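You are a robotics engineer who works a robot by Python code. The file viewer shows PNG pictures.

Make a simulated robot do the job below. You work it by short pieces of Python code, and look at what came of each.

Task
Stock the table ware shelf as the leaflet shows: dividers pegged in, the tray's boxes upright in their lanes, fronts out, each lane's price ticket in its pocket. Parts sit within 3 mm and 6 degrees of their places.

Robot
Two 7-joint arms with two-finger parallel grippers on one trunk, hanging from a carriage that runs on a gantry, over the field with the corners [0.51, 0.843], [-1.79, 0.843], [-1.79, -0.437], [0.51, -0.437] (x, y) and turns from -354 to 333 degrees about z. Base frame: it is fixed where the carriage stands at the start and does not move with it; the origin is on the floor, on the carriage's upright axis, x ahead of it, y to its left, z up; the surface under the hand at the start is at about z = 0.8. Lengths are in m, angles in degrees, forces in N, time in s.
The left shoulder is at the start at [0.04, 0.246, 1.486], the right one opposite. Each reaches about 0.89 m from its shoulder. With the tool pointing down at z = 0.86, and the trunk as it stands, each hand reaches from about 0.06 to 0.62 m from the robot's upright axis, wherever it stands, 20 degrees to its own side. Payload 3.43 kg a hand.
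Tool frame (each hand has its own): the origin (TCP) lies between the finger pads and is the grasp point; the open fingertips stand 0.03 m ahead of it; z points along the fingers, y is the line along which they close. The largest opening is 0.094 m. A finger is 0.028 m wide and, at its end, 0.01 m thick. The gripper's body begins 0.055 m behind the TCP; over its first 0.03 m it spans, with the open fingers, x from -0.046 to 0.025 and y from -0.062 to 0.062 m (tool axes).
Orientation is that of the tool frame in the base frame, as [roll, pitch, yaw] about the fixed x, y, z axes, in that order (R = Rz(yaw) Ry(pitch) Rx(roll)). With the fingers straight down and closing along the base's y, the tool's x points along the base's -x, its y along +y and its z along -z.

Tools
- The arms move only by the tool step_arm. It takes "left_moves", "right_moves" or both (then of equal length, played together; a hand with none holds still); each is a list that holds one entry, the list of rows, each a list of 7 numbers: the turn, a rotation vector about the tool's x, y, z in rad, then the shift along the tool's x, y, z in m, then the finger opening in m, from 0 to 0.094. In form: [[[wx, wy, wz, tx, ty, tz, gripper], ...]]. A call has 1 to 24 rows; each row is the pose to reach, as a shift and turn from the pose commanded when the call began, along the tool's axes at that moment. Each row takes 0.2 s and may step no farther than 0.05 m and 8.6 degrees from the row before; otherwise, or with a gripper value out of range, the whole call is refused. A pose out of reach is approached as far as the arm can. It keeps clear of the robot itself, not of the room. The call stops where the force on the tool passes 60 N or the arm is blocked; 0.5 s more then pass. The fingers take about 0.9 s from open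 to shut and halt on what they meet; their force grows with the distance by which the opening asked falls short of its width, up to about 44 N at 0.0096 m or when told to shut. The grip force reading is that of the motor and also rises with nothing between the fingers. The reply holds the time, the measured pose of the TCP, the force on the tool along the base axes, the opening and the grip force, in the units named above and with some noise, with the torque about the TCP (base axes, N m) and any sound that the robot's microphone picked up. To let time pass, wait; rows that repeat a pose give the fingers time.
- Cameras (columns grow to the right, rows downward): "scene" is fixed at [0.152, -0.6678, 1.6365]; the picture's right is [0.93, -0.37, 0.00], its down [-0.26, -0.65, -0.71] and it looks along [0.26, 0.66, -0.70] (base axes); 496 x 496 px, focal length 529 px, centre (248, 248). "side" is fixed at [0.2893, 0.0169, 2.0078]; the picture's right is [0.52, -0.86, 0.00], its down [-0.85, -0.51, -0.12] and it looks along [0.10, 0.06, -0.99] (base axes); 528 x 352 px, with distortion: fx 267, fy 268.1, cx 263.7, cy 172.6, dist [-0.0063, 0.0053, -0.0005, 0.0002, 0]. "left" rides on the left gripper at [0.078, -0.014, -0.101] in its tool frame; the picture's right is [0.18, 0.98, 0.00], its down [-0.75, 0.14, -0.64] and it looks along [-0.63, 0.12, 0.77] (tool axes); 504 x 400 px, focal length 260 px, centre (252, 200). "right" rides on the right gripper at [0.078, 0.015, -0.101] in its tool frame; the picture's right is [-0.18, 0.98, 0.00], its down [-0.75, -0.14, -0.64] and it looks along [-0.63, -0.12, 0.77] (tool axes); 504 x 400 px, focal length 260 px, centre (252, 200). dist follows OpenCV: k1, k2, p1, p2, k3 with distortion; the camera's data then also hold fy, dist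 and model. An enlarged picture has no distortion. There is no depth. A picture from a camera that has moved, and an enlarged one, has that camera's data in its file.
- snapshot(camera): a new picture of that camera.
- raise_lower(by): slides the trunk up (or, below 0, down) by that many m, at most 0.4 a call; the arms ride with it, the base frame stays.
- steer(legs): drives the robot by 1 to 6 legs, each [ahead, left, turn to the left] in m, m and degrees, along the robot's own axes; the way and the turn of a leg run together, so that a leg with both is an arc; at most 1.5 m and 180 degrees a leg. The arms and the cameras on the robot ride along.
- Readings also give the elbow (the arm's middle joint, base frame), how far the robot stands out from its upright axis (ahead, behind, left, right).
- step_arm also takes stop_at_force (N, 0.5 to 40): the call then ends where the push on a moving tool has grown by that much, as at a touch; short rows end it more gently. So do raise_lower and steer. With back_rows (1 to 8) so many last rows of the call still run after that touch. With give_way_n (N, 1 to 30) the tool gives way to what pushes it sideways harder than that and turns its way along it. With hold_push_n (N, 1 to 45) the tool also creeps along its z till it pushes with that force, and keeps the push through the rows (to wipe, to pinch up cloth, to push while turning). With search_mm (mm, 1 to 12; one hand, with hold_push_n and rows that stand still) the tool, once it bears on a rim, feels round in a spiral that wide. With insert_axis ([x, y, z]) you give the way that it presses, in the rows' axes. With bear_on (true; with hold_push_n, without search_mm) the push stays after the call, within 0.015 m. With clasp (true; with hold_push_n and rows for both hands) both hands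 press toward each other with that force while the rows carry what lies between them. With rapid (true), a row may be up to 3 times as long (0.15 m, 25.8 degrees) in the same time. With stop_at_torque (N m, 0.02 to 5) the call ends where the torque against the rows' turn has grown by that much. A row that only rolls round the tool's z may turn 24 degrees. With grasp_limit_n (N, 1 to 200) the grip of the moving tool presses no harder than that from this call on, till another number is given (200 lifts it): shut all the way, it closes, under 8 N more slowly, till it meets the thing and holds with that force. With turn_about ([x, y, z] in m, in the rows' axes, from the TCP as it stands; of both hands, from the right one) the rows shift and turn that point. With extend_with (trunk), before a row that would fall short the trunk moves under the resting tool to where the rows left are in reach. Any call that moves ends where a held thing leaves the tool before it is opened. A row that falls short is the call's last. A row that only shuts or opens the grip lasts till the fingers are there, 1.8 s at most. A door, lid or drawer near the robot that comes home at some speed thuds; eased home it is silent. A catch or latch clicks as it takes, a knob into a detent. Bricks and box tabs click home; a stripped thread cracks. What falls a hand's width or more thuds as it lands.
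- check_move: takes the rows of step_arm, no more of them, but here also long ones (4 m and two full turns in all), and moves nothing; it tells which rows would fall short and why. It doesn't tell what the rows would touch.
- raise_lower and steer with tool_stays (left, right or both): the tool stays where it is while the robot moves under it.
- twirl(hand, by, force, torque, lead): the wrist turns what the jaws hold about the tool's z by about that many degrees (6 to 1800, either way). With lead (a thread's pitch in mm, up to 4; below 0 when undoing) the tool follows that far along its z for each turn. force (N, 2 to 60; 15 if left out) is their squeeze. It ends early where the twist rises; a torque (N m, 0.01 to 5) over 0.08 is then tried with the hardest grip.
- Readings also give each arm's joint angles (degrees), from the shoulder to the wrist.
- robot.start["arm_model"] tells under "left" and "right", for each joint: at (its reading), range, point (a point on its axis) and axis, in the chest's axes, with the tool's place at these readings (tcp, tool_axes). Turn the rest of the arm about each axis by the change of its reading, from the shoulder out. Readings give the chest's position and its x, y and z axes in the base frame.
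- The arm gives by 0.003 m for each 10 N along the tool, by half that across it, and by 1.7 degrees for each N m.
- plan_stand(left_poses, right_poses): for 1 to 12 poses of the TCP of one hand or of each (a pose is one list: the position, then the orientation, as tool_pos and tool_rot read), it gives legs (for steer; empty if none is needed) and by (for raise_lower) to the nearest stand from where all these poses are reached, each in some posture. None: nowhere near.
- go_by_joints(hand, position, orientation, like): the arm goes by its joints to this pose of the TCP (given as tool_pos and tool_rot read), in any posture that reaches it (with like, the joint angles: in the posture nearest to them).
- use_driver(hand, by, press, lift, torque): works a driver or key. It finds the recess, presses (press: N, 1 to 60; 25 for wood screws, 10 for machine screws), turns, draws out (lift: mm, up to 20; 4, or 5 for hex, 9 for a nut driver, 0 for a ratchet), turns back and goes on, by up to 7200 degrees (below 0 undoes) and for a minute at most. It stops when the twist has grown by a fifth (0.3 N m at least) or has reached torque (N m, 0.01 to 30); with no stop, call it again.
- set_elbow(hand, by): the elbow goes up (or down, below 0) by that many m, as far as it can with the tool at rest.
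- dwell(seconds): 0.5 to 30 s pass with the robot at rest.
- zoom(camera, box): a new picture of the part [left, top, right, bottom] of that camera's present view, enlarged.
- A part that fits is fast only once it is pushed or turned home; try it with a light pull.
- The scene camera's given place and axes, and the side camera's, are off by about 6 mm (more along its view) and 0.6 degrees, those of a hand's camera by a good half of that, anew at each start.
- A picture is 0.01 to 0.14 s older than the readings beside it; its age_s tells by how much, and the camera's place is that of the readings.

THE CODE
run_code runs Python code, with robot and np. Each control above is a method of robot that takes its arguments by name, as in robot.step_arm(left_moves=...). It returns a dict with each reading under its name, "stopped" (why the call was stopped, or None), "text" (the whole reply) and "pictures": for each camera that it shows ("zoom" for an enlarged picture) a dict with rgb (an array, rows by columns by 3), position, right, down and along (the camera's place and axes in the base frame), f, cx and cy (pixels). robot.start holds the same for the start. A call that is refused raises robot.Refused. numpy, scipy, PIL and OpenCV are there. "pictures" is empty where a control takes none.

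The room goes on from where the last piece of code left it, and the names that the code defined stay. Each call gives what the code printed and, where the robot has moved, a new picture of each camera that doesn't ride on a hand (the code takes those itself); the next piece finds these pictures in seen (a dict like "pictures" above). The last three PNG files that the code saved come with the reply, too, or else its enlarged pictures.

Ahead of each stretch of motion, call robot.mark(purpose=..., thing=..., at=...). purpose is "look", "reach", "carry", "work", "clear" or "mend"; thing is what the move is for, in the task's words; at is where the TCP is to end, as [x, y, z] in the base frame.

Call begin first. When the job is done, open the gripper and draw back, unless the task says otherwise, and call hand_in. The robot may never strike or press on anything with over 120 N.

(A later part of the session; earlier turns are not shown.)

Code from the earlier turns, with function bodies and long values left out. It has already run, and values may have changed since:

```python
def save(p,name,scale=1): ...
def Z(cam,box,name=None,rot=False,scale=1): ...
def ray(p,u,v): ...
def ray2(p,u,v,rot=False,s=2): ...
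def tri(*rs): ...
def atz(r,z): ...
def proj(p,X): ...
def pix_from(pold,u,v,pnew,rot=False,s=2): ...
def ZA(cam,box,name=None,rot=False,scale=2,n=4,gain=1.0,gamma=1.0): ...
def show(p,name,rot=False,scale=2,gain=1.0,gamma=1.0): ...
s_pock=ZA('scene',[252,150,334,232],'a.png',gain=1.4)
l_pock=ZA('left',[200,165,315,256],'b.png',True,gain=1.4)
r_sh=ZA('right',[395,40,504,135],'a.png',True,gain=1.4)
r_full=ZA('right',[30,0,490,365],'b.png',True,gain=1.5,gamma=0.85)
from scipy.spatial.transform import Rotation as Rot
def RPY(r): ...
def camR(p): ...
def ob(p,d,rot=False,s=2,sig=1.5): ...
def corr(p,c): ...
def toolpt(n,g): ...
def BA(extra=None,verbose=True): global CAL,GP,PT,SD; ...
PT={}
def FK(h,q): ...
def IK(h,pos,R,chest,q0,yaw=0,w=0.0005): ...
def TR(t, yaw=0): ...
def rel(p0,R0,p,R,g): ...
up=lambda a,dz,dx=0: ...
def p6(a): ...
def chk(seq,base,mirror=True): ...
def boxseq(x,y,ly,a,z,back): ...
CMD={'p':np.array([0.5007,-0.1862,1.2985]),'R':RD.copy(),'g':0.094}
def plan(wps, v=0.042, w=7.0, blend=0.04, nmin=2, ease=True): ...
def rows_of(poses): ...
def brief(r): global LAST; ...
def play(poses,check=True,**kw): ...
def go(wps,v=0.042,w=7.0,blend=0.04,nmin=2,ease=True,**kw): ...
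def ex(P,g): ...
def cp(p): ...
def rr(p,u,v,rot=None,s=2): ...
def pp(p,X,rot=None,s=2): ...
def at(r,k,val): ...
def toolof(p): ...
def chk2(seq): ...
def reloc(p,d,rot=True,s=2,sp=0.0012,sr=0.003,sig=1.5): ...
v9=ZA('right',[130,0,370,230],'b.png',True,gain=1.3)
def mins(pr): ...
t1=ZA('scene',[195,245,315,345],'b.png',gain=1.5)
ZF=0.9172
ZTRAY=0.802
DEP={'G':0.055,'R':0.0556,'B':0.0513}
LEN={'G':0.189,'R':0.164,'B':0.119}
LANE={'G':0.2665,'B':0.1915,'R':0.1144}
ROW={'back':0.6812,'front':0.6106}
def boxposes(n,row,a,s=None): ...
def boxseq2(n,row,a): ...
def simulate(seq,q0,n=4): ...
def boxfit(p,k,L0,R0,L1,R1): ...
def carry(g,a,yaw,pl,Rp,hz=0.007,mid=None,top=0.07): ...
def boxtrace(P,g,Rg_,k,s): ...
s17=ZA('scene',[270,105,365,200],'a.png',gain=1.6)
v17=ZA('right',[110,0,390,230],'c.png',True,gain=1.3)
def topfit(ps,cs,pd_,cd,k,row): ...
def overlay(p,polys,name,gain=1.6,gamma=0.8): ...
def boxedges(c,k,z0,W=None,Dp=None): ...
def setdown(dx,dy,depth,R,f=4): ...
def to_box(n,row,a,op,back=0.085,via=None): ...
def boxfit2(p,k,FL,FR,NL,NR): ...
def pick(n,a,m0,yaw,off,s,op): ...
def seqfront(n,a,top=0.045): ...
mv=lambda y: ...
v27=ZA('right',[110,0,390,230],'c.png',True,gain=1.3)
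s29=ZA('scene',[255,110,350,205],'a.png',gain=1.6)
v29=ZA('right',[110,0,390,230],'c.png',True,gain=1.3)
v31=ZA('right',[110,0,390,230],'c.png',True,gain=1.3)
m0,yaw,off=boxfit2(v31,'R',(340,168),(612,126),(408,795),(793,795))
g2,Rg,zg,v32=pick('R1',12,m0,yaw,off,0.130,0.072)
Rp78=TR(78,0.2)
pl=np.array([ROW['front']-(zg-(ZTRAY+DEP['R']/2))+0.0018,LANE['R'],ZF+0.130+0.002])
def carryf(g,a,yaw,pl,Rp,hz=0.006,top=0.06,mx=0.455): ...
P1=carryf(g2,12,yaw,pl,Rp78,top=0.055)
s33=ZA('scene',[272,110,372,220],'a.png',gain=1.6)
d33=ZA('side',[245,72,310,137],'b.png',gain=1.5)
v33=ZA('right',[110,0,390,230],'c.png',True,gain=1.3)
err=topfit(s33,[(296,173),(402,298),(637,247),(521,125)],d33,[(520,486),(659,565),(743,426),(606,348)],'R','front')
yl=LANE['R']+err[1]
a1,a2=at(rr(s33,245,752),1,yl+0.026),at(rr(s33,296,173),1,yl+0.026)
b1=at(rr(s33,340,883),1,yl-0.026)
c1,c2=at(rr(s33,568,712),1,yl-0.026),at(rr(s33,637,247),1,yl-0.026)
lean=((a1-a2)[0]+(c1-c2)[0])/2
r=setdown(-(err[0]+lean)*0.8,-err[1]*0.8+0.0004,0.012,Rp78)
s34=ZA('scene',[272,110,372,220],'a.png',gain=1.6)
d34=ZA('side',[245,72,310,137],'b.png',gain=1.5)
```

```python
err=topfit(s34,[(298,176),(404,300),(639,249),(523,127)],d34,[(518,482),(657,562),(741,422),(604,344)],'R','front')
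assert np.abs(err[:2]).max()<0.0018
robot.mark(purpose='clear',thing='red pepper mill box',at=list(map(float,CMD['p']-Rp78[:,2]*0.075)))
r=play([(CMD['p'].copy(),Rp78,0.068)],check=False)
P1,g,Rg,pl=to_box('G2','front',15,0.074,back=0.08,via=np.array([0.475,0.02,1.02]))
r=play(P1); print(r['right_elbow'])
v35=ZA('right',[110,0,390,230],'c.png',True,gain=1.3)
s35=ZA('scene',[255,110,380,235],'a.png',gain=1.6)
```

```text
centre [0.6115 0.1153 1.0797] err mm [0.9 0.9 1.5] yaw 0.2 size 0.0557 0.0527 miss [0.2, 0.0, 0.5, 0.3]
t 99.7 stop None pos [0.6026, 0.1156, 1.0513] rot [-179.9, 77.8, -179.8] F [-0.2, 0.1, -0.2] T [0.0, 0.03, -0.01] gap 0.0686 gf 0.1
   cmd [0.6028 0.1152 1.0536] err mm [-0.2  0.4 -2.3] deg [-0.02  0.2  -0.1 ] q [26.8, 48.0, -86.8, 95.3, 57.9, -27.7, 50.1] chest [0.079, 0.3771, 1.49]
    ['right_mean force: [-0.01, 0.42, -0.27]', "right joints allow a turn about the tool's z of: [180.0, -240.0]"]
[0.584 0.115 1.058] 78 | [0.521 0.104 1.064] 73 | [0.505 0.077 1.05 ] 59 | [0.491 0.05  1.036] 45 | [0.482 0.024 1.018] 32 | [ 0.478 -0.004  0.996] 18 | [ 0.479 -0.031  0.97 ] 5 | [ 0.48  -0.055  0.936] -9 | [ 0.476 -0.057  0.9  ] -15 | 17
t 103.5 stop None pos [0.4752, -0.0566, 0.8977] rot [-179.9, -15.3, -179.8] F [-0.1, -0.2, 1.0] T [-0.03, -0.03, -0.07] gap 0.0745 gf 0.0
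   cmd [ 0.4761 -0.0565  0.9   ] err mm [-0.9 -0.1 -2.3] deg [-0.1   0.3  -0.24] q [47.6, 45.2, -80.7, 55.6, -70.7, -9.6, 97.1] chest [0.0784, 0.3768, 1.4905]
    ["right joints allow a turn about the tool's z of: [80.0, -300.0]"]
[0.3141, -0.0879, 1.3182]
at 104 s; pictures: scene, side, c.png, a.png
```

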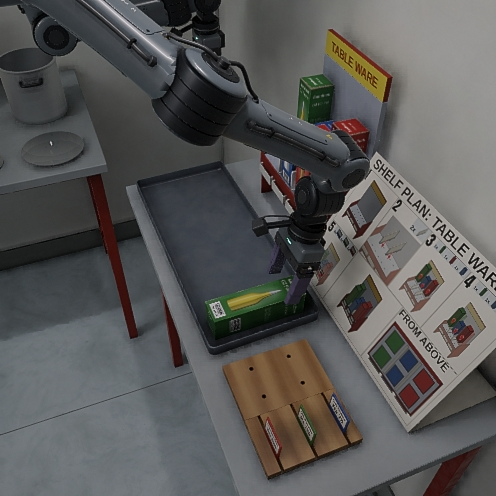

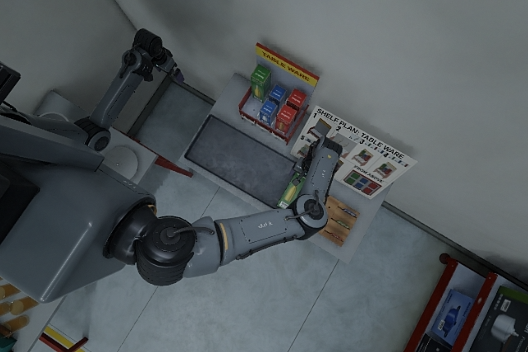

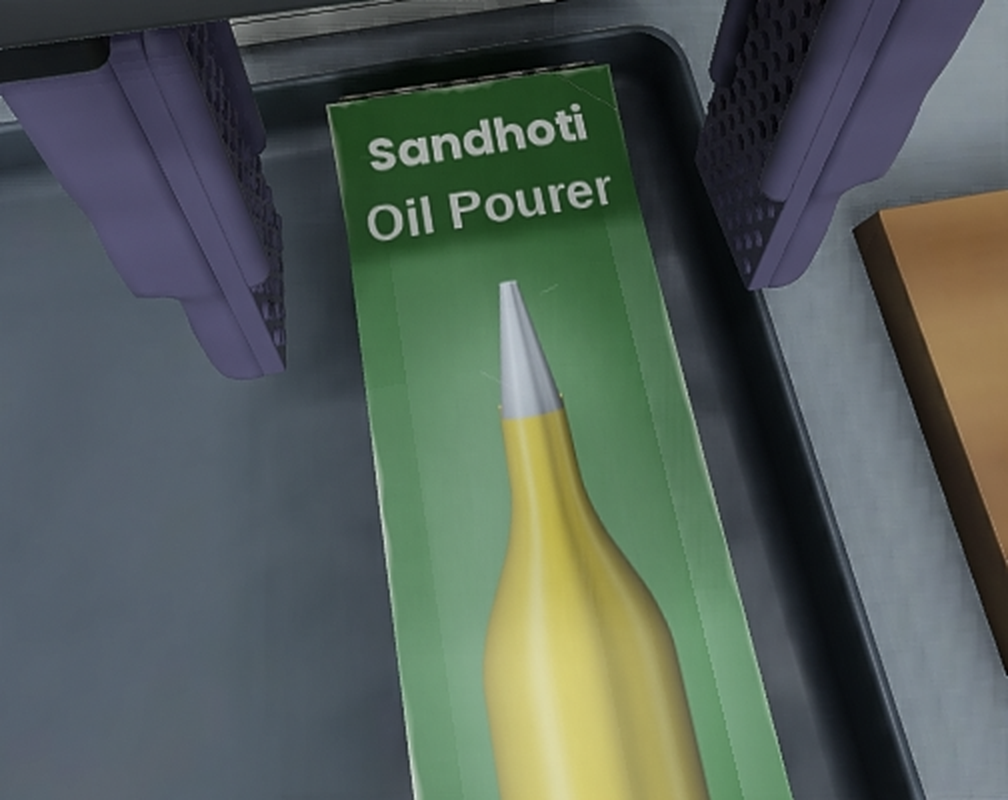

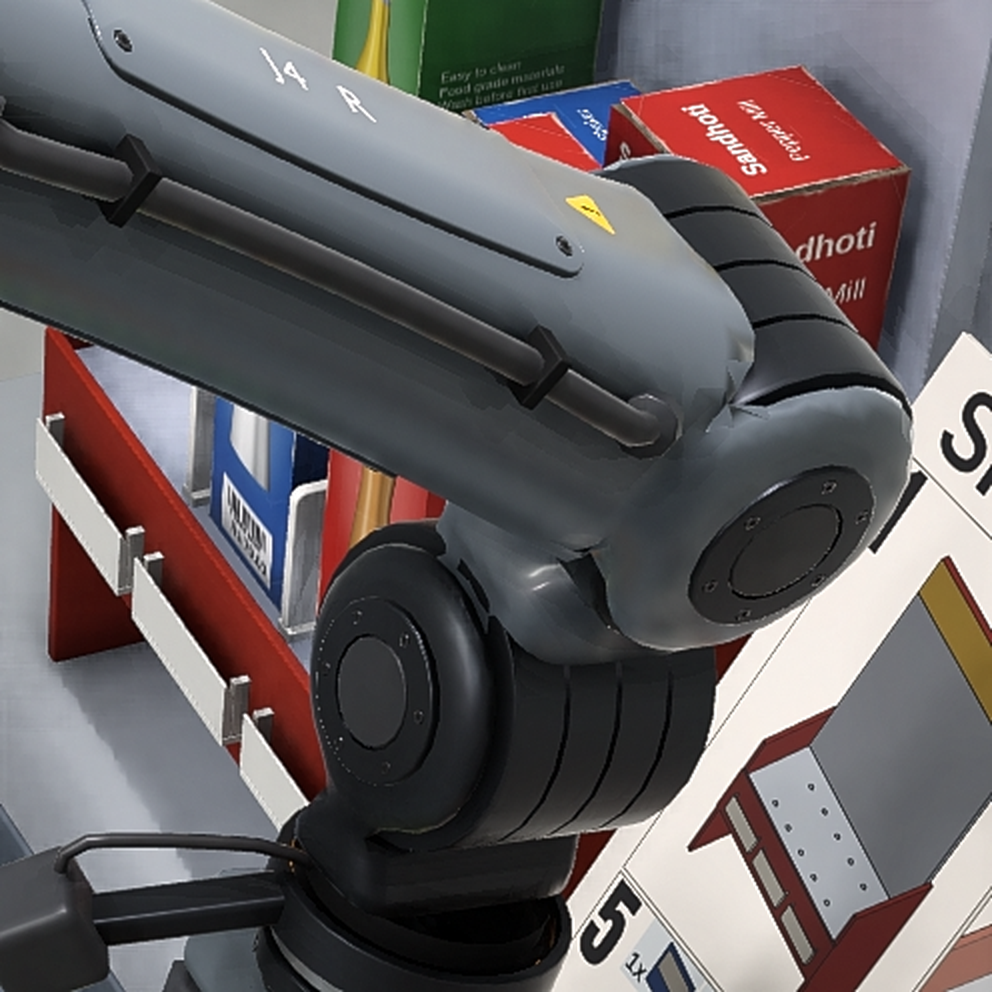

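```python
print('rim',[at(rr(v35,*q),2,0.82).round(4) for q in [(745,300),(760,300),(895,780),(915,780)]])
print('rim from scene',at(rr(t1,500,805),2,0.82),at(rr(t1,500,870),2,0.80))
m0,yaw,off=boxfit2(v35,'G',(327,105),(609,65),(413,795),(792,795))
yr=at(rr(v35,745,300),2,0.82)[1]; assert yr<m0[1]-0.034-0.012, yr
g2,Rg,zg,v36=pick('G2',15,m0,yaw,off,0.142,0.068)
Rp75=TR(75,0.2)
pl=np.array([ROW['front']-(zg-(ZTRAY+DEP['G']/2))+0.002,LANE['G'],ZF+0.142+0.003]); print(pl)
robot.mark(purpose='carry',thing='green oil pourer box',at=list(map(float,pl)))
P1=carryf(g2,15,yaw,pl,Rp75,top=0.055); boxtrace(P1,g2,Rg,'G',0.142)
print(robot.check_move(right_moves=[rows_of(P1)])['text']); show(v36,'c.png',True,2,1.3)
simulate([(p,R) for p,R,_ in P1[1::2]],LAST['right_joint angles'],n=2)
```

```text
rim [array([ 0.4594, -0.1104,  0.82  ]), array([ 0.4588, -0.1137,  0.82  ]), array([ 0.371 , -0.1125,  0.82  ]), array([ 0.3703, -0.1162,  0.82  ])]
rim from scene [ 0.392  -0.1084  0.82  ] [ 0.3908 -0.1121  0.8   ]
yaw 0.9 -0.1 far mid [ 0.5028 -0.0556  0.857 ] width 0.0559 cam-tool minus cmd [-1.   1.  -2.6]
grasp [ 0.4588 -0.0569  0.8435]
t 104.8 stop None pos [0.4573, -0.0585, 0.8424] rot [-179.9, -15.3, -179.8] F [-0.2, -0.4, -0.3] T [0.05, 0.02, 0.0] gap 0.0679 gf 0.1
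   cmd [ 0.4588 -0.0569  0.8435] err mm [-1.5 -1.6 -1.1] deg [-0.1   0.3  -0.17] q [43.4, 39.4, -82.4, 44.7, -64.0, -7.7, 91.8] chest [0.0784, 0.3767, 1.4905]
    ["right joints allow a turn about the tool's z of: [340.0, -300.0]"]
t 105.9 stop None pos [0.4573, -0.0585, 0.8424] rot [-179.9, -15.3, -179.8] F [-0.1, 0.3, -0.6] T [0.0, -0.01, -0.05] gap 0.0592 gf 25.4
   cmd [ 0.4588 -0.0569  0.8435] err mm [-1.5 -1.6 -1.1] deg [-0.1   0.3  -0.17] q [43.4, 39.4, -82.3, 44.7, -63.9, -7.7, 91.8] chest [0.0784, 0.3767, 1.4905]
    ['right_mean force: [0.26, 0.12, -0.24]', "right joints allow a turn about the tool's z of: [340.0, -300.0]"]
grasp tool [ 0.4581 -0.0561  0.8414] [-0.2267  0.2678 -0.2436]
[0.6    0.2665 1.0622]
[ 0.458 -0.057  0.862] tilt -14 zmin 0.817 xmax 0.504
[ 0.457 -0.056  0.897] tilt -12 zmin 0.847 xmax 0.505
[ 0.457 -0.045  0.931] tilt -7 zmin 0.87 xmax 0.507
[ 0.456 -0.02   0.957] tilt -1 zmin 0.881 xmax 0.51
[0.456 0.007 0.981] tilt 6 zmin 0.891 xmax 0.513
[0.456 0.034 1.005] tilt 13 zmin 0.901 xmax 0.515
[0.455 0.061 1.028] tilt 20 zmin 0.914 xmax 0.516
[0.457 0.088 1.05 ] tilt 26 zmin 0.925 xmax 0.518
[0.461 0.114 1.066] tilt 33 zmin 0.933 xmax 0.522
[0.469 0.139 1.078] tilt 40 zmin 0.937 xmax 0.529
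[0.479 0.164 1.086] tilt 47 zmin 0.941 xmax 0.537
[0.489 0.189 1.093] tilt 54 zmin 0.946 xmax 0.544
[0.499 0.214 1.101] tilt 60 zmin 0.953 xmax 0.55
[0.509 0.238 1.109] tilt 67 zmin 0.962 xmax 0.556
[0.526 0.262 1.115] tilt 74 zmin 0.972 xmax 0.569
[0.561 0.266 1.112] tilt 75 zmin 0.97 xmax 0.603
[0.595 0.266 1.103] tilt 75 zmin 0.961 xmax 0.637
[0.6   0.266 1.079] tilt 75 zmin 0.937 xmax 0.642
[0.6   0.266 1.068] tilt 75 zmin 0.926 xmax 0.642
every row is in reach
[ 0.457 -0.056  0.897] [ 46.  51. -83.  67. -65. -11. 102.] 0.0 0.0 elbow [ 0.29 -0.11  1.33] j5 [ 0.51 -0.07  1.16] j6 [ 0.5  -0.06  1.08]
[ 0.456 -0.02   0.957] [ 47.  63. -82.  93. -59. -19. 113.] 0.0 0.0 elbow [ 0.25 -0.16  1.37] j5 [ 0.47 -0.04  1.22] j6 [ 0.46 -0.02  1.15]
[0.456 0.034 1.005] [ 45.  68. -81. 112. -51. -33. 119.] 0.0 0.0 elbow [ 0.23 -0.17  1.39] j5 [ 0.42 -0.    1.26] j6 [0.41 0.03 1.19]
[0.457 0.088 1.05 ] [ 42.  70. -80. 125. -40. -49. 119.] 0.0 0.0 elbow [ 0.22 -0.18  1.39] j5 [0.37 0.04 1.28] j6 [0.37 0.09 1.22]
[0.469 0.139 1.078] [ 41.  67. -90. 130.  -2. -63.  92.] 0.0 0.0 elbow [ 0.22 -0.17  1.37] j5 [0.33 0.07 1.25] j6 [0.35 0.14 1.22]
[0.489 0.189 1.093] [  36.   51. -102.  125.   67.  -61.   34.] 0.0 0.0 elbow [ 0.25 -0.11  1.29] j5 [0.27 0.15 1.18] j6 [0.34 0.19 1.21]
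[0.509 0.238 1.109] [ 13.  36. -78. 119.  73. -41.  11.] 0.0 0.0 elbow [ 0.19 -0.04  1.21] j5 [0.26 0.23 1.16] j6 [0.33 0.24 1.18]
[0.561 0.266 1.112] [ 11.  28. -69. 108.  64. -32.  12.] 0.0 0.0 elbow [ 0.19 -0.    1.18] j5 [0.3  0.26 1.14] j6 [0.38 0.27 1.16]
[0.6   0.266 1.079] [ 12.  25. -64.  98.  55. -29.  20.] 0.0 0.0 elbow [0.2  0.02 1.18] j5 [0.34 0.25 1.11] j6 [0.42 0.27 1.13]
at 106 s; pictures: scene, side, c.png
```

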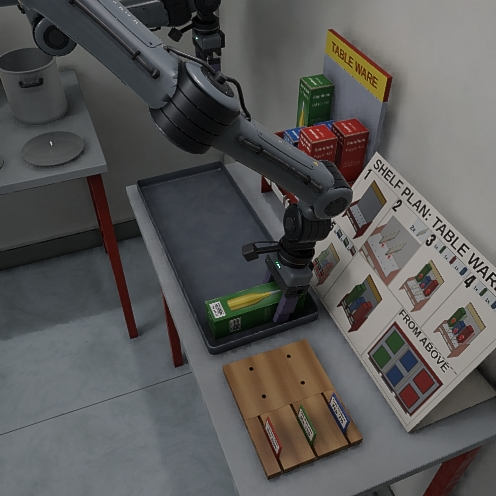

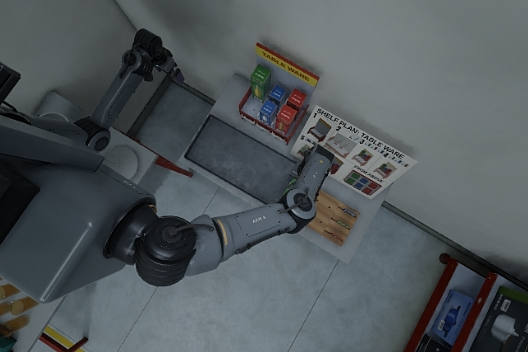

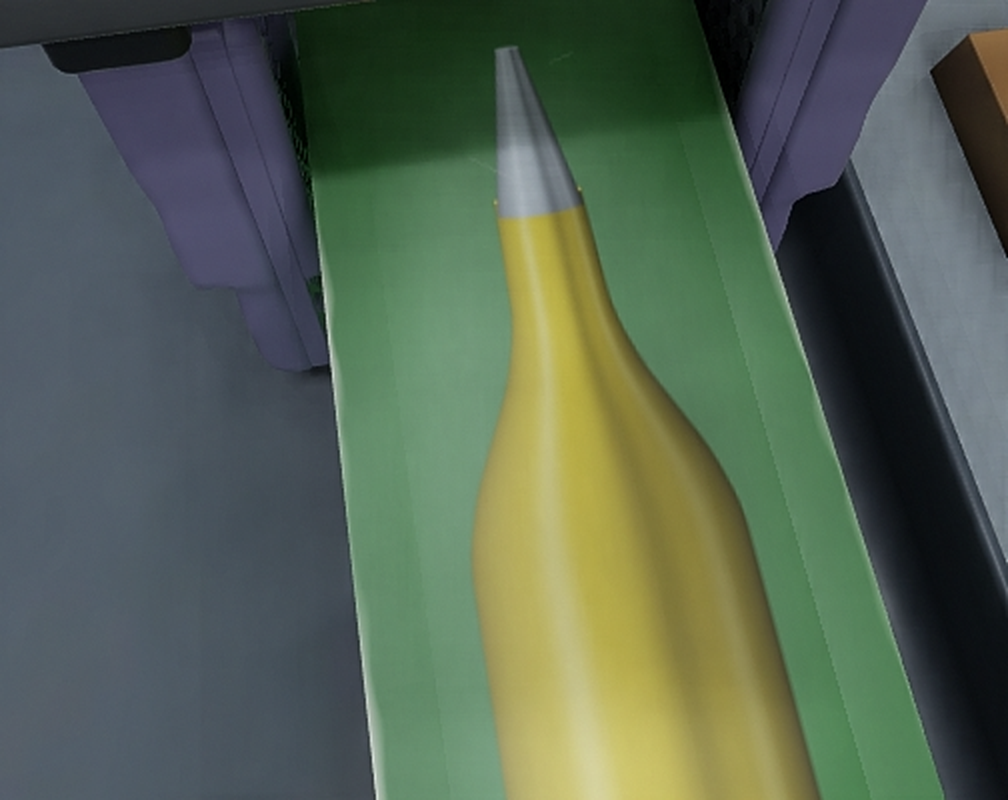

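```python
r=play(P1,check=False); print(r['right_elbow'])
s37=ZA('scene',[238,72,348,182],'a.png',gain=1.6)
d37=ZA('side',[232,60,302,130],'b.png',gain=1.5)
v37=ZA('right',[110,0,390,230],'c.png',True,gain=1.3); print(toolof(v37)[0]-CMD['p'],np.degrees(Rot.from_matrix(toolof(v37)[1]@CMD['R'].T).as_rotvec()))
```

```text
t 110.3 stop None pos [0.6005, 0.2666, 1.064] rot [179.7, 74.6, 179.7] F [0.5, 0.3, -1.5] T [-0.02, -0.03, 0.02] gap 0.0591 gf 24.7
   cmd [0.6    0.2665 1.0682] err mm [ 0.5  0.1 -4.2] deg [ 0.08  0.4  -0.21] q [22.7, 27.7, -79.8, 94.6, 62.7, -35.3, 28.9] chest [0.0796, 0.3764, 1.4883]
    ["right joints allow a turn about the tool's z of: [180.0, -230.0]"]
[0.2454, 0.0009, 1.2031]
[-0.0003  0.001  -0.0022] [ 0.0735  0.2756 -0.2845]
at 110 s; pictures: scene, side, a.png, b.png, c.png
```

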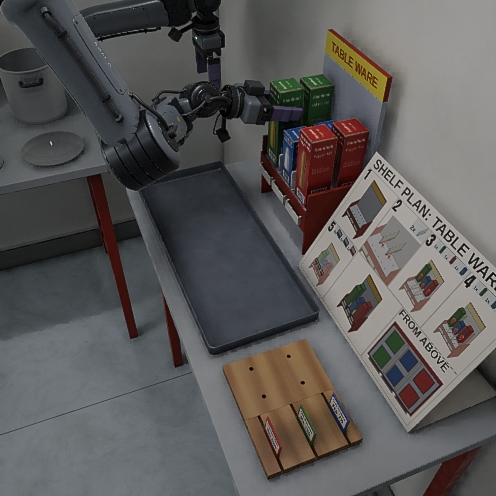

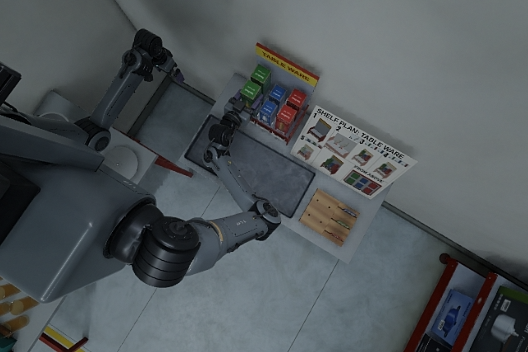

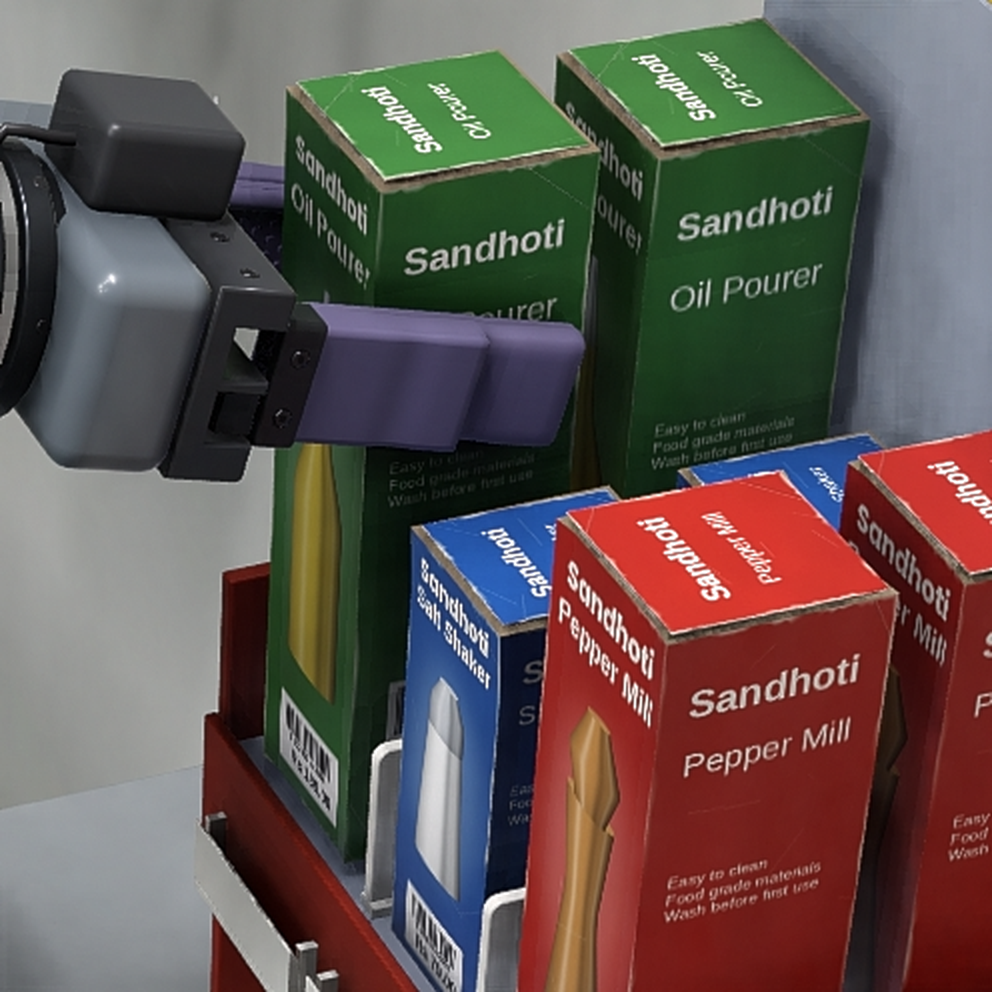

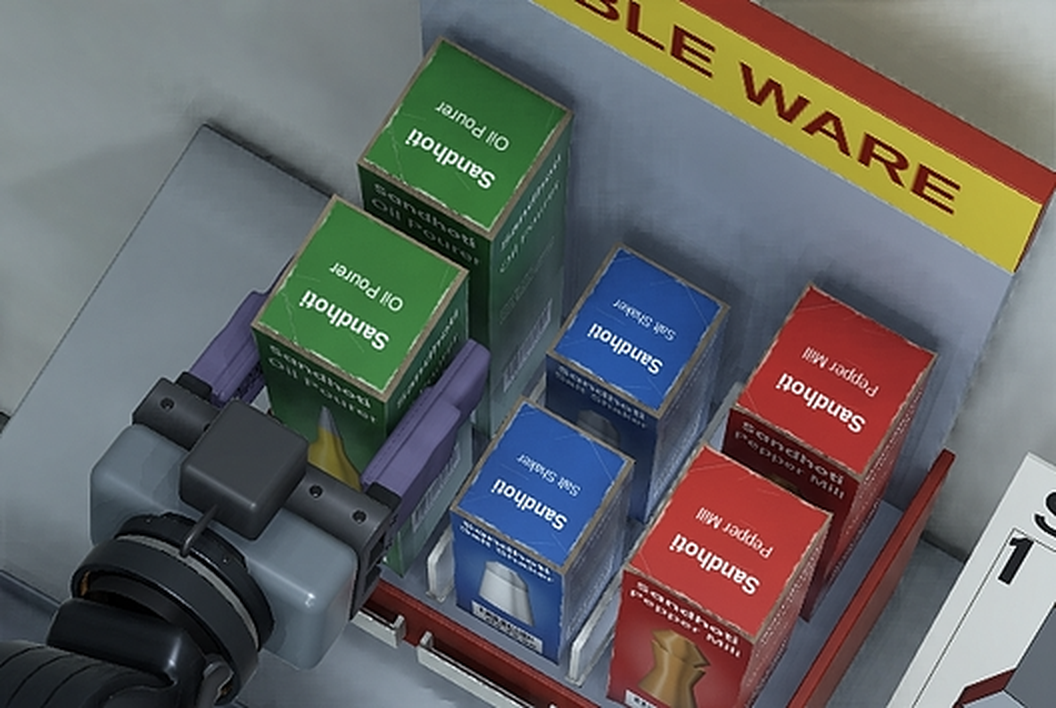

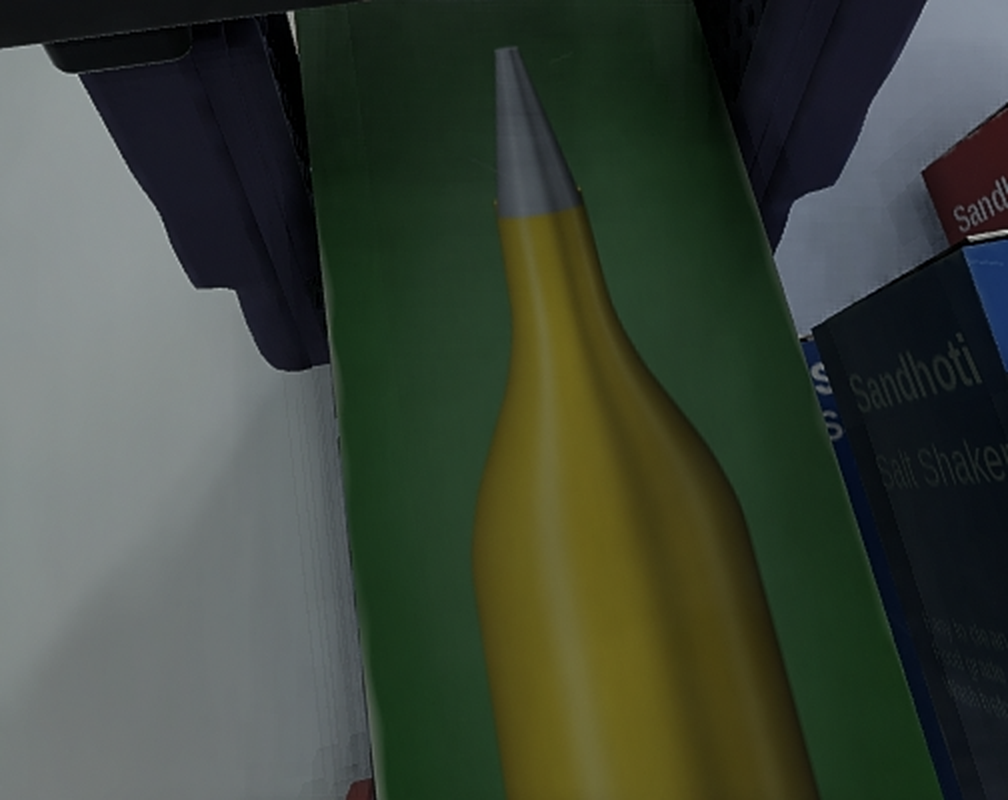

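```python
print('back green'); topfit(s37,[(556,57),(661,160),(872,120),(766,19)],d37,[(358,160),(492,239),(573,111),(441,35)],'G','back')
print('front red'); topfit(s37,[(558,519),(665,646),(898,594),(784,471)],d37,[(624,568),(753,642),(832,514),(703,442)],'R','front')
err=topfit(s37,[(287,88),(383,194),(600,151),(497,49)],d37,[(251,325),(386,403),(469,272),(333,194)],'G','front')
yl=LANE['G']+err[1]
a1,a2=at(rr(s37,263,752),1,yl+0.0277),at(rr(s37,287,88),1,yl+0.0277); b1,b2=at(rr(s37,347,862),1,yl-0.0277),at(rr(s37,383,194),1,yl-0.0277); print(a1,a2,b1,b2)
lean=((a1-a2)[0]+(b1-b2)[0])/2
assert np.abs(err[:2]).max()<0.003
r=setdown(-(err[0]+0.7*lean)*0.8,-err[1]*0.8,0.014,Rp75)
assert r['stopped']
s38=ZA('scene',[238,72,348,182],'a.png',gain=1.6)
d38=ZA('side',[232,60,302,130],'b.png',gain=1.5)
```

```text
back green
centre [0.6823 0.2675 1.1039] err mm [ 1.1  1.  -0.3] yaw -0.2 size 0.0556 0.0551 miss [0.4, 0.2, 0.4, 0.3]
front red
centre [0.6115 0.1157 1.0789] err mm [0.9 1.3 0.7] yaw 0.1 size 0.0551 0.0528 miss [0.1, 0.1, 0.3, 0.6]
centre [0.6101 0.2667 1.1092] err mm [-0.5  0.2  5. ] yaw 0.4 size 0.0553 0.0553 miss [0.3, 0.4, 0.3, 0.0]
[0.5828 0.2944 0.9214] [0.5827 0.2944 1.109 ] [0.5827 0.239  0.923 ] [0.583  0.239  1.1091]
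t 111.8 stop stopped in row 5 (right hand): the force on the tool changed by as much as was asked; the commanded pose now lies on the row's line, as far along as the tool got pos [0.6024, 0.2658, 1.0605] rot [179.7, 74.6, 179.7] F [-0.6, -0.1, -0.1] T [0.03, -0.02, 0.02] gap 0.0591 gf 25.3
   cmd [0.6024 0.2658 1.0605] err mm [0. 0. 0.] deg [ 0.08  0.4  -0.21] q [22.5, 27.6, -79.7, 93.6, 62.1, -34.7, 29.7] chest [0.0797, 0.3764, 1.4883]
    ["right joints allow a turn about the tool's z of: [180.0, -230.0]", "stopped in row 5 (right hand): the force on the tool changed by as much as was asked; the commanded pose now lies on the row's line, as far along as the tool got"]
at 112 s; pictures: scene, side, a.png, b.png
```

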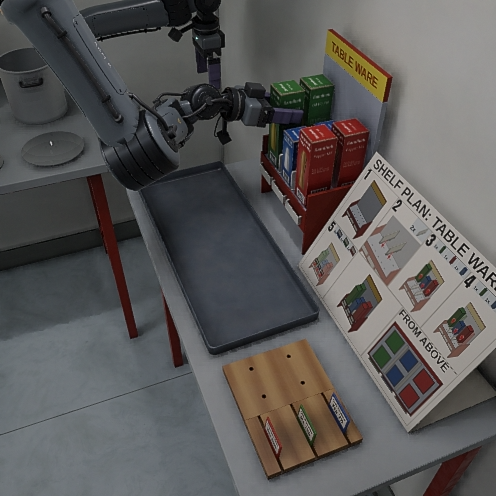

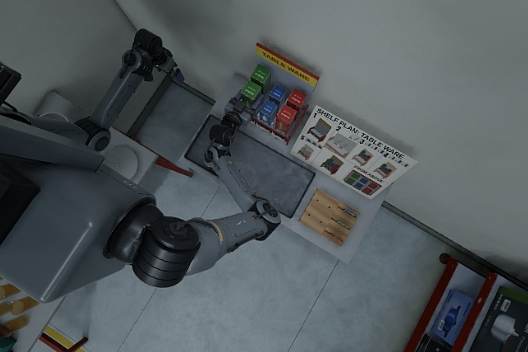

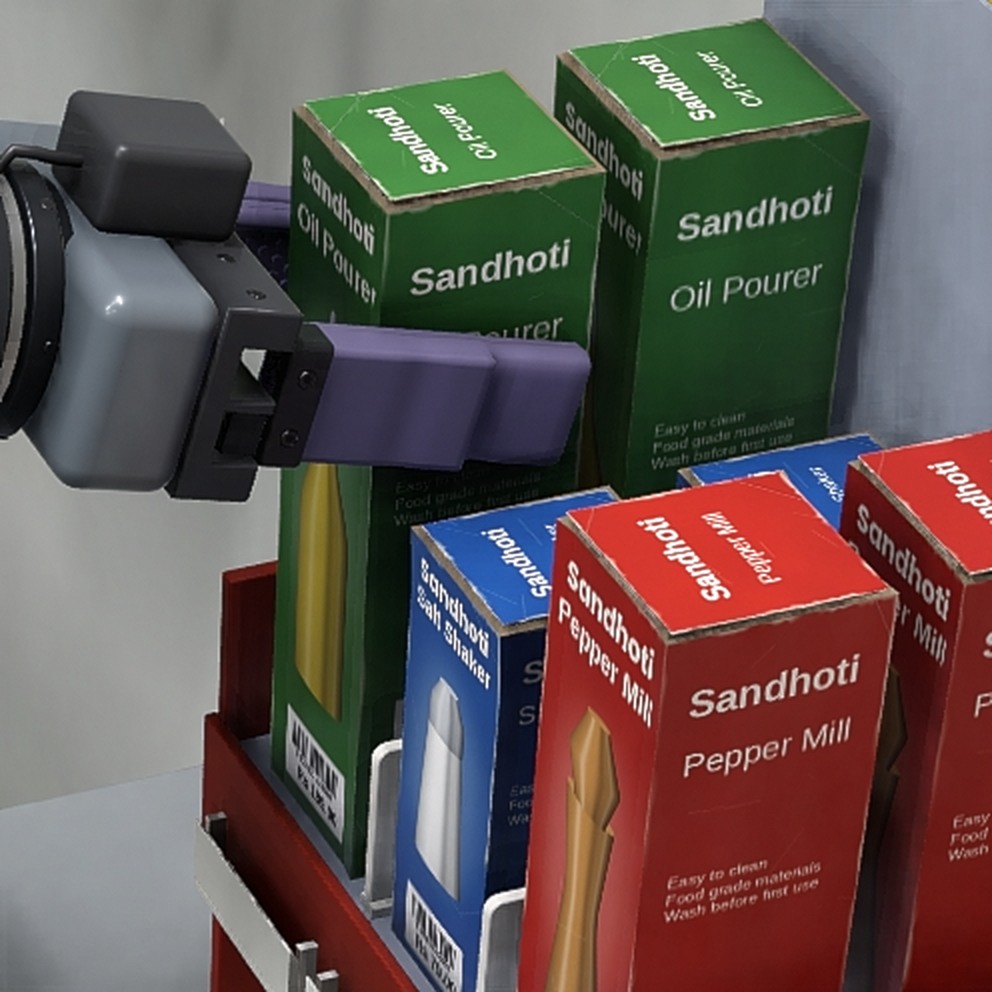

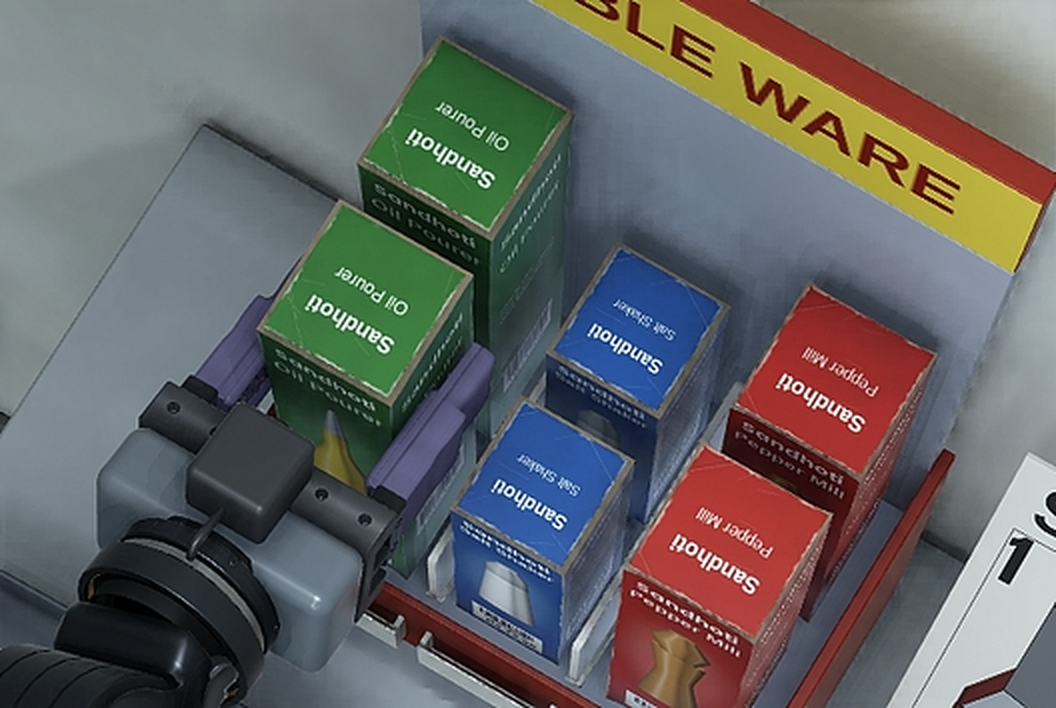

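```python
err=topfit(s38,[(294,109),(389,214),(607,171),(505,70)],d38,[(257,331),(392,408),(474,276),(339,199)],'G','front')
for n in ['tR_L','tR_R','tG_L','tG_R','tB_L','tB_R','lB2','lB3','lG1','lG2','lG3','lG4','sl3a','sl3b','se3a','se3b','w2L','w2R','w1L','w1R','w3L','w3R','p2Lt','p2Rb']: print(n,PT[n])
print('lip top front corner',tri(rr(s_pock,646,766),rr(r_sh,812,587)),'left',tri(rr(s_pock,108,19),rr(l_pock,93,135)))
print('pocket left bottom',at(rr(l_pock,236,459),0,0.566))
# fingertip in the tool frame, from the scene view
for s,v,gap,pts in [(s29,v29,0.0528,[(612,370),(628,392),(600,508),(585,512)]),(s37,v37,0.0591,[(575,324),(585,345),(556,440),(543,446)]),(s17,v17,0.0531,[(762,395),(772,415),(725,525),(712,528)])]:
    tp,tR=toolof(v); print([(tR.T@(at(rr(s,*q),1,tp[1]-gap/2-0.009)-tp)).round(4) for q in pts])
st_=ZA('scene',[255,385,355,470],'a.png',gain=1.4)
fz=ZA('scene',[275,95,315,135],'b.png',gain=2.0)
```

```text
centre [0.6114 0.2654 1.1044] err mm [ 0.8 -1.1  0.2] yaw 0.5 size 0.056 0.0553 miss [0.5, 0.4, 0.4, 0.2]
tR_L [ 0.3388 -0.2926  0.8509]
tR_R [ 0.3387 -0.3468  0.8505]
tG_L [ 0.3985 -0.2926  0.851 ]
tG_R [ 0.3985 -0.3468  0.8502]
tB_L [ 0.4589 -0.2925  0.8504]
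tB_R [ 0.4582 -0.3467  0.8506]
lB2 [ 0.4561 -0.3438  0.8462]
lB3 [ 0.454  -0.3435  0.8225]
lG1 [ 0.3963 -0.2955  0.8462]
lG2 [ 0.3963 -0.3439  0.8458]
lG3 [ 0.394  -0.3436  0.8229]
lG4 [ 0.394  -0.2954  0.8227]
sl3a [ 0.4515 -0.2669  0.8129]
sl3b [ 0.4563 -0.267   0.8129]
se3a [ 0.451  -0.3663  0.8128]
se3b [ 0.4562 -0.3663  0.8127]
w2L [0.5709 0.2221 0.902 ]
w2R [0.571  0.1607 0.902 ]
w1L [0.5708 0.2969 0.9021]
w1R [0.5708 0.2356 0.9021]
w3L [0.5709 0.1454 0.9019]
w3R [0.5709 0.084  0.9019]
p2Lt [0.5657 0.2235 0.902 ]
p2Rb [0.5656 0.1596 0.8809]
lip top front corner (array([0.5758, 0.0712, 0.92  ]), [np.float64(0.1), np.float64(0.1)]) left (array([0.5742, 0.3126, 0.9231]), [np.float64(0.3), np.float64(0.3)])
pocket left bottom [0.566  0.2981 0.8798]
[array([-0.0157, -0.0354,  0.0261]), array([-0.0103, -0.0354,  0.0313]), array([ 0.0171, -0.0354,  0.0326]), array([ 0.0178, -0.0354,  0.0292])]
[array([-0.0138, -0.0385,  0.0278]), array([-0.0087, -0.0385,  0.0324]), array([ 0.0162, -0.0385,  0.0334]), array([ 0.018 , -0.0385,  0.0304])]
[array([-0.0143, -0.0355,  0.0264]), array([-0.0102, -0.0355,  0.0313]), array([ 0.0161, -0.0355,  0.0331]), array([ 0.0171, -0.0355,  0.0302])]
at 112 s; pictures: a.png, b.png
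```

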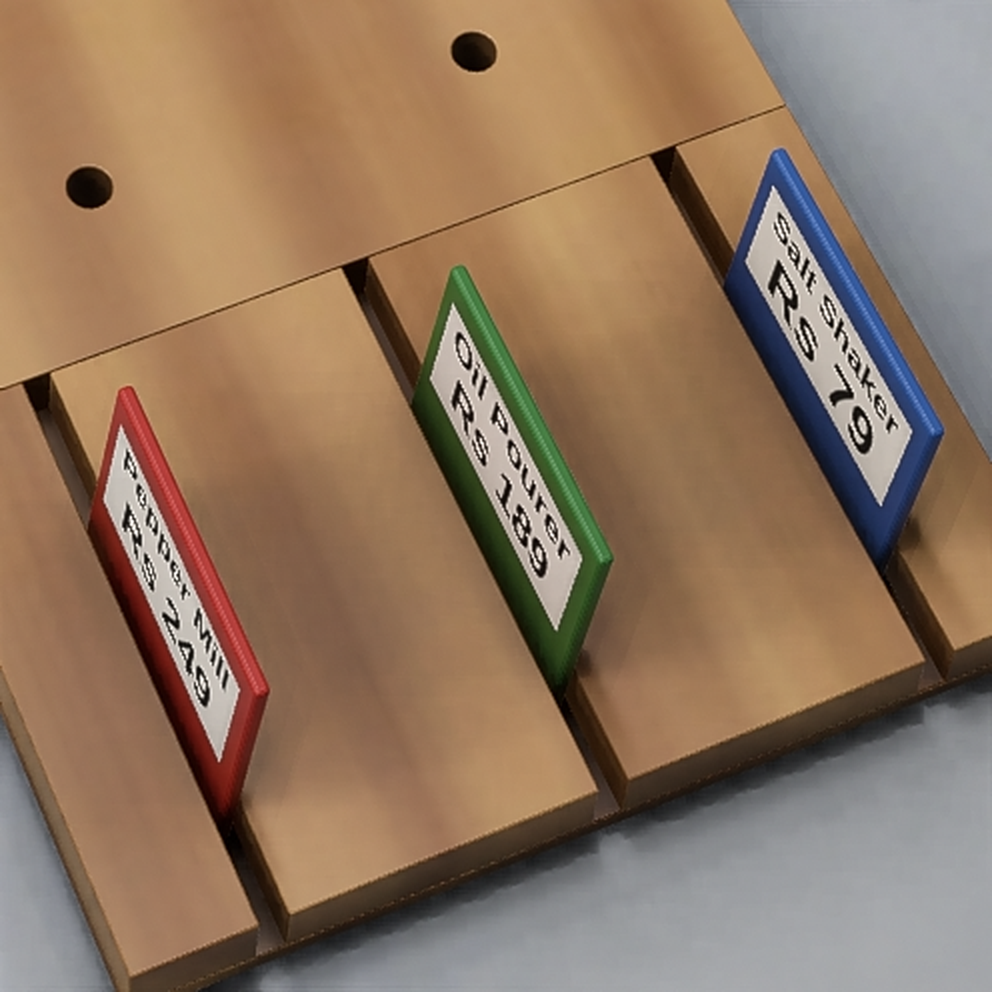

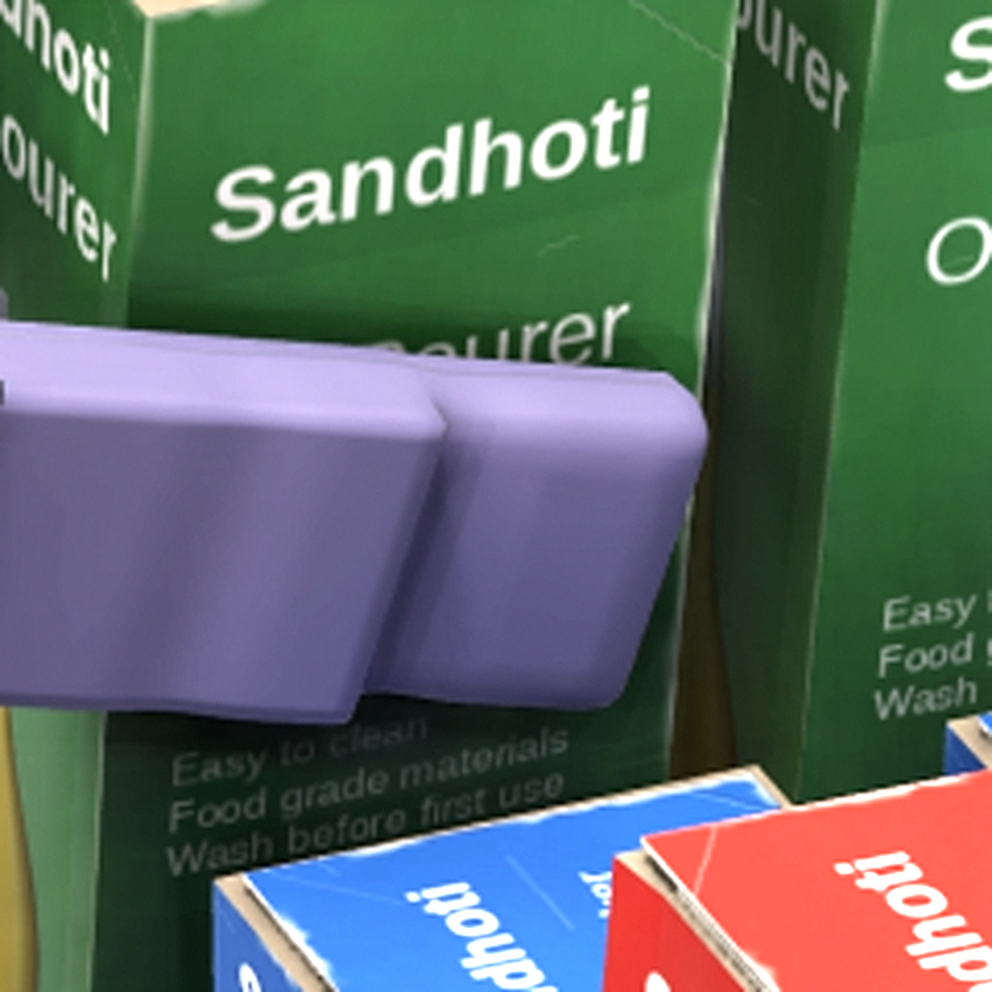

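```python
def camray_tool(p,u,v):
    o,d=rr(p,u,v); tp,tR=toolof(p); return tR.T@(o-tp),tR.T@d
for nm,L in [('near',[(r_full,(717,472),0.094),(v9,(626,310),0.0321),(v31,(750,289),0.0741),(v27,(733,292),0.0684)]),('apex',[(r_full,(681,403),0.094),(v9,(585,175),0.0321),(v31,(696,160),0.0741),(v27,(680,160),0.0684)])]:
    rs=[]
    for p,q,gp in L:
        o,d=camray_tool(p,*q); rs.append((o+[0,gp/2,0],d))
    print(nm,*tri(*rs))
TK={'B':np.array([0.4585,-0.3196,0.8508]),'G':np.array([0.3985,-0.3197,0.8508]),'R':np.array([0.3387,-0.3197,0.8508])}
Rt=TR(42,0.2); tkoff=np.array([-0.0228,0,0.0051])
gT=TK['B']+tkoff+[0,-0.001,0.001]
robot.mark(purpose='clear',thing='green oil pourer box',at=list(map(float,CMD['p']-Rp75[:,2]*0.08)))
p1=CMD['p']-Rp75[:,2]*0.085
P1=plan([(p1,Rp75,0.069),(np.array([0.44,0.0,1.03]),TR(55),0.072),(gT-Rt[:,2]*0.10,Rt,0.072),(gT-Rt[:,2]*0.045,Rt,0.072)],blend=[0.025,0.1,0.03],v=0.044)
print(len(P1),robot.check_move(right_moves=[rows_of(P1)])['text'])
Rq=TR(48,0.2); pk=np.array([0.5712-0.0221,0.1915,0.945])
print(chk2([(p,R) for p,R,_ in P1[1::2]]+[(gT-Rt[:,2]*0.045,Rt),(gT,Rt),(gT+[0,0,0.07],Rt),((0.47,0.0,0.98),Rq),(pk+[-0.01,0,0.03],Rq),(pk,Rq)]))
```

```text
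near [ 0.015  -0.0009  0.0317] [np.float64(0.1), np.float64(0.1), np.float64(0.0), np.float64(0.1)]
apex [-0.0104 -0.0001  0.0309] [np.float64(2.7), np.float64(1.1), np.float64(0.6), np.float64(1.1)]
19 every row is in reach
every row is in reach
at 112 s; pictures: scene, side
```

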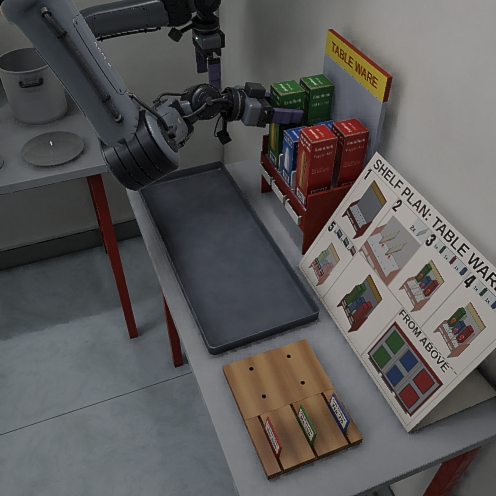

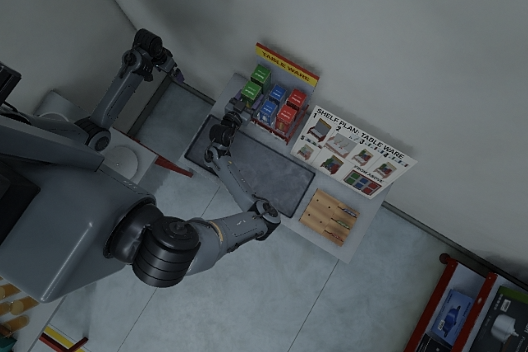

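```python
r=play([(CMD['p'].copy(),Rp75,0.069)],check=False)
tkoff=np.array([-0.0220,0,0.0072]); gT=TK['B']+tkoff+[0,-0.001,0.001]
robot.mark(purpose='reach',thing='blue price ticket',at=list(map(float,gT)))
P1=plan([(p1,Rp75,0.069),(np.array([0.44,0.0,1.03]),TR(55),0.072),(gT-Rt[:,2]*0.10,Rt,0.072),(gT-Rt[:,2]*0.04,Rt,0.072)],blend=[0.025,0.1,0.03],v=0.044)
r=play(P1); print(r['right_elbow'])
v40=ZA('right',[110,0,390,230],'c.png',True,gain=1.3)
s40=ZA('scene',[270,360,380,470],'b.png',gain=1.4)
s40b=ZA('scene',[245,68,395,238],'a.png',gain=1.5)
```

```text
t 112.5 stop None pos [0.6028, 0.2662, 1.0603] rot [179.7, 74.6, 179.7] F [-0.4, 0.4, -0.7] T [-0.02, 0.03, 0.02] gap 0.0691 gf 0.1
   cmd [0.6005 0.2663 1.0647] err mm [ 2.3 -0.1 -4.4] deg [ 0.08  0.4  -0.21] q [22.6, 27.4, -79.7, 93.5, 62.1, -34.7, 29.7] chest [0.0797, 0.3764, 1.4883]
    ['right_mean force: [-0.01, 0.05, 0.05]', "right joints allow a turn about the tool's z of: [180.0, -230.0]"]
t 116.9 stop None pos [0.4086, -0.3213, 0.8853] rot [179.8, 41.8, -179.8] F [-0.1, 0.1, -0.9] T [0.02, -0.03, -0.01] gap 0.0711 gf 0.1
   cmd [ 0.4097 -0.3207  0.8887] err mm [-1.1 -0.6 -3.4] deg [0.15 0.2  0.13] q [6.6, 64.6, -71.6, 44.7, 19.8, 22.5, 89.6] chest [0.0798, 0.377, 1.4908]
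    ["right joints allow a turn about the tool's z of: [350.0, -310.0]"]
[0.1518, -0.1638, 1.3218]
at 117 s; pictures: scene, side, c.png, b.png, a.png
```

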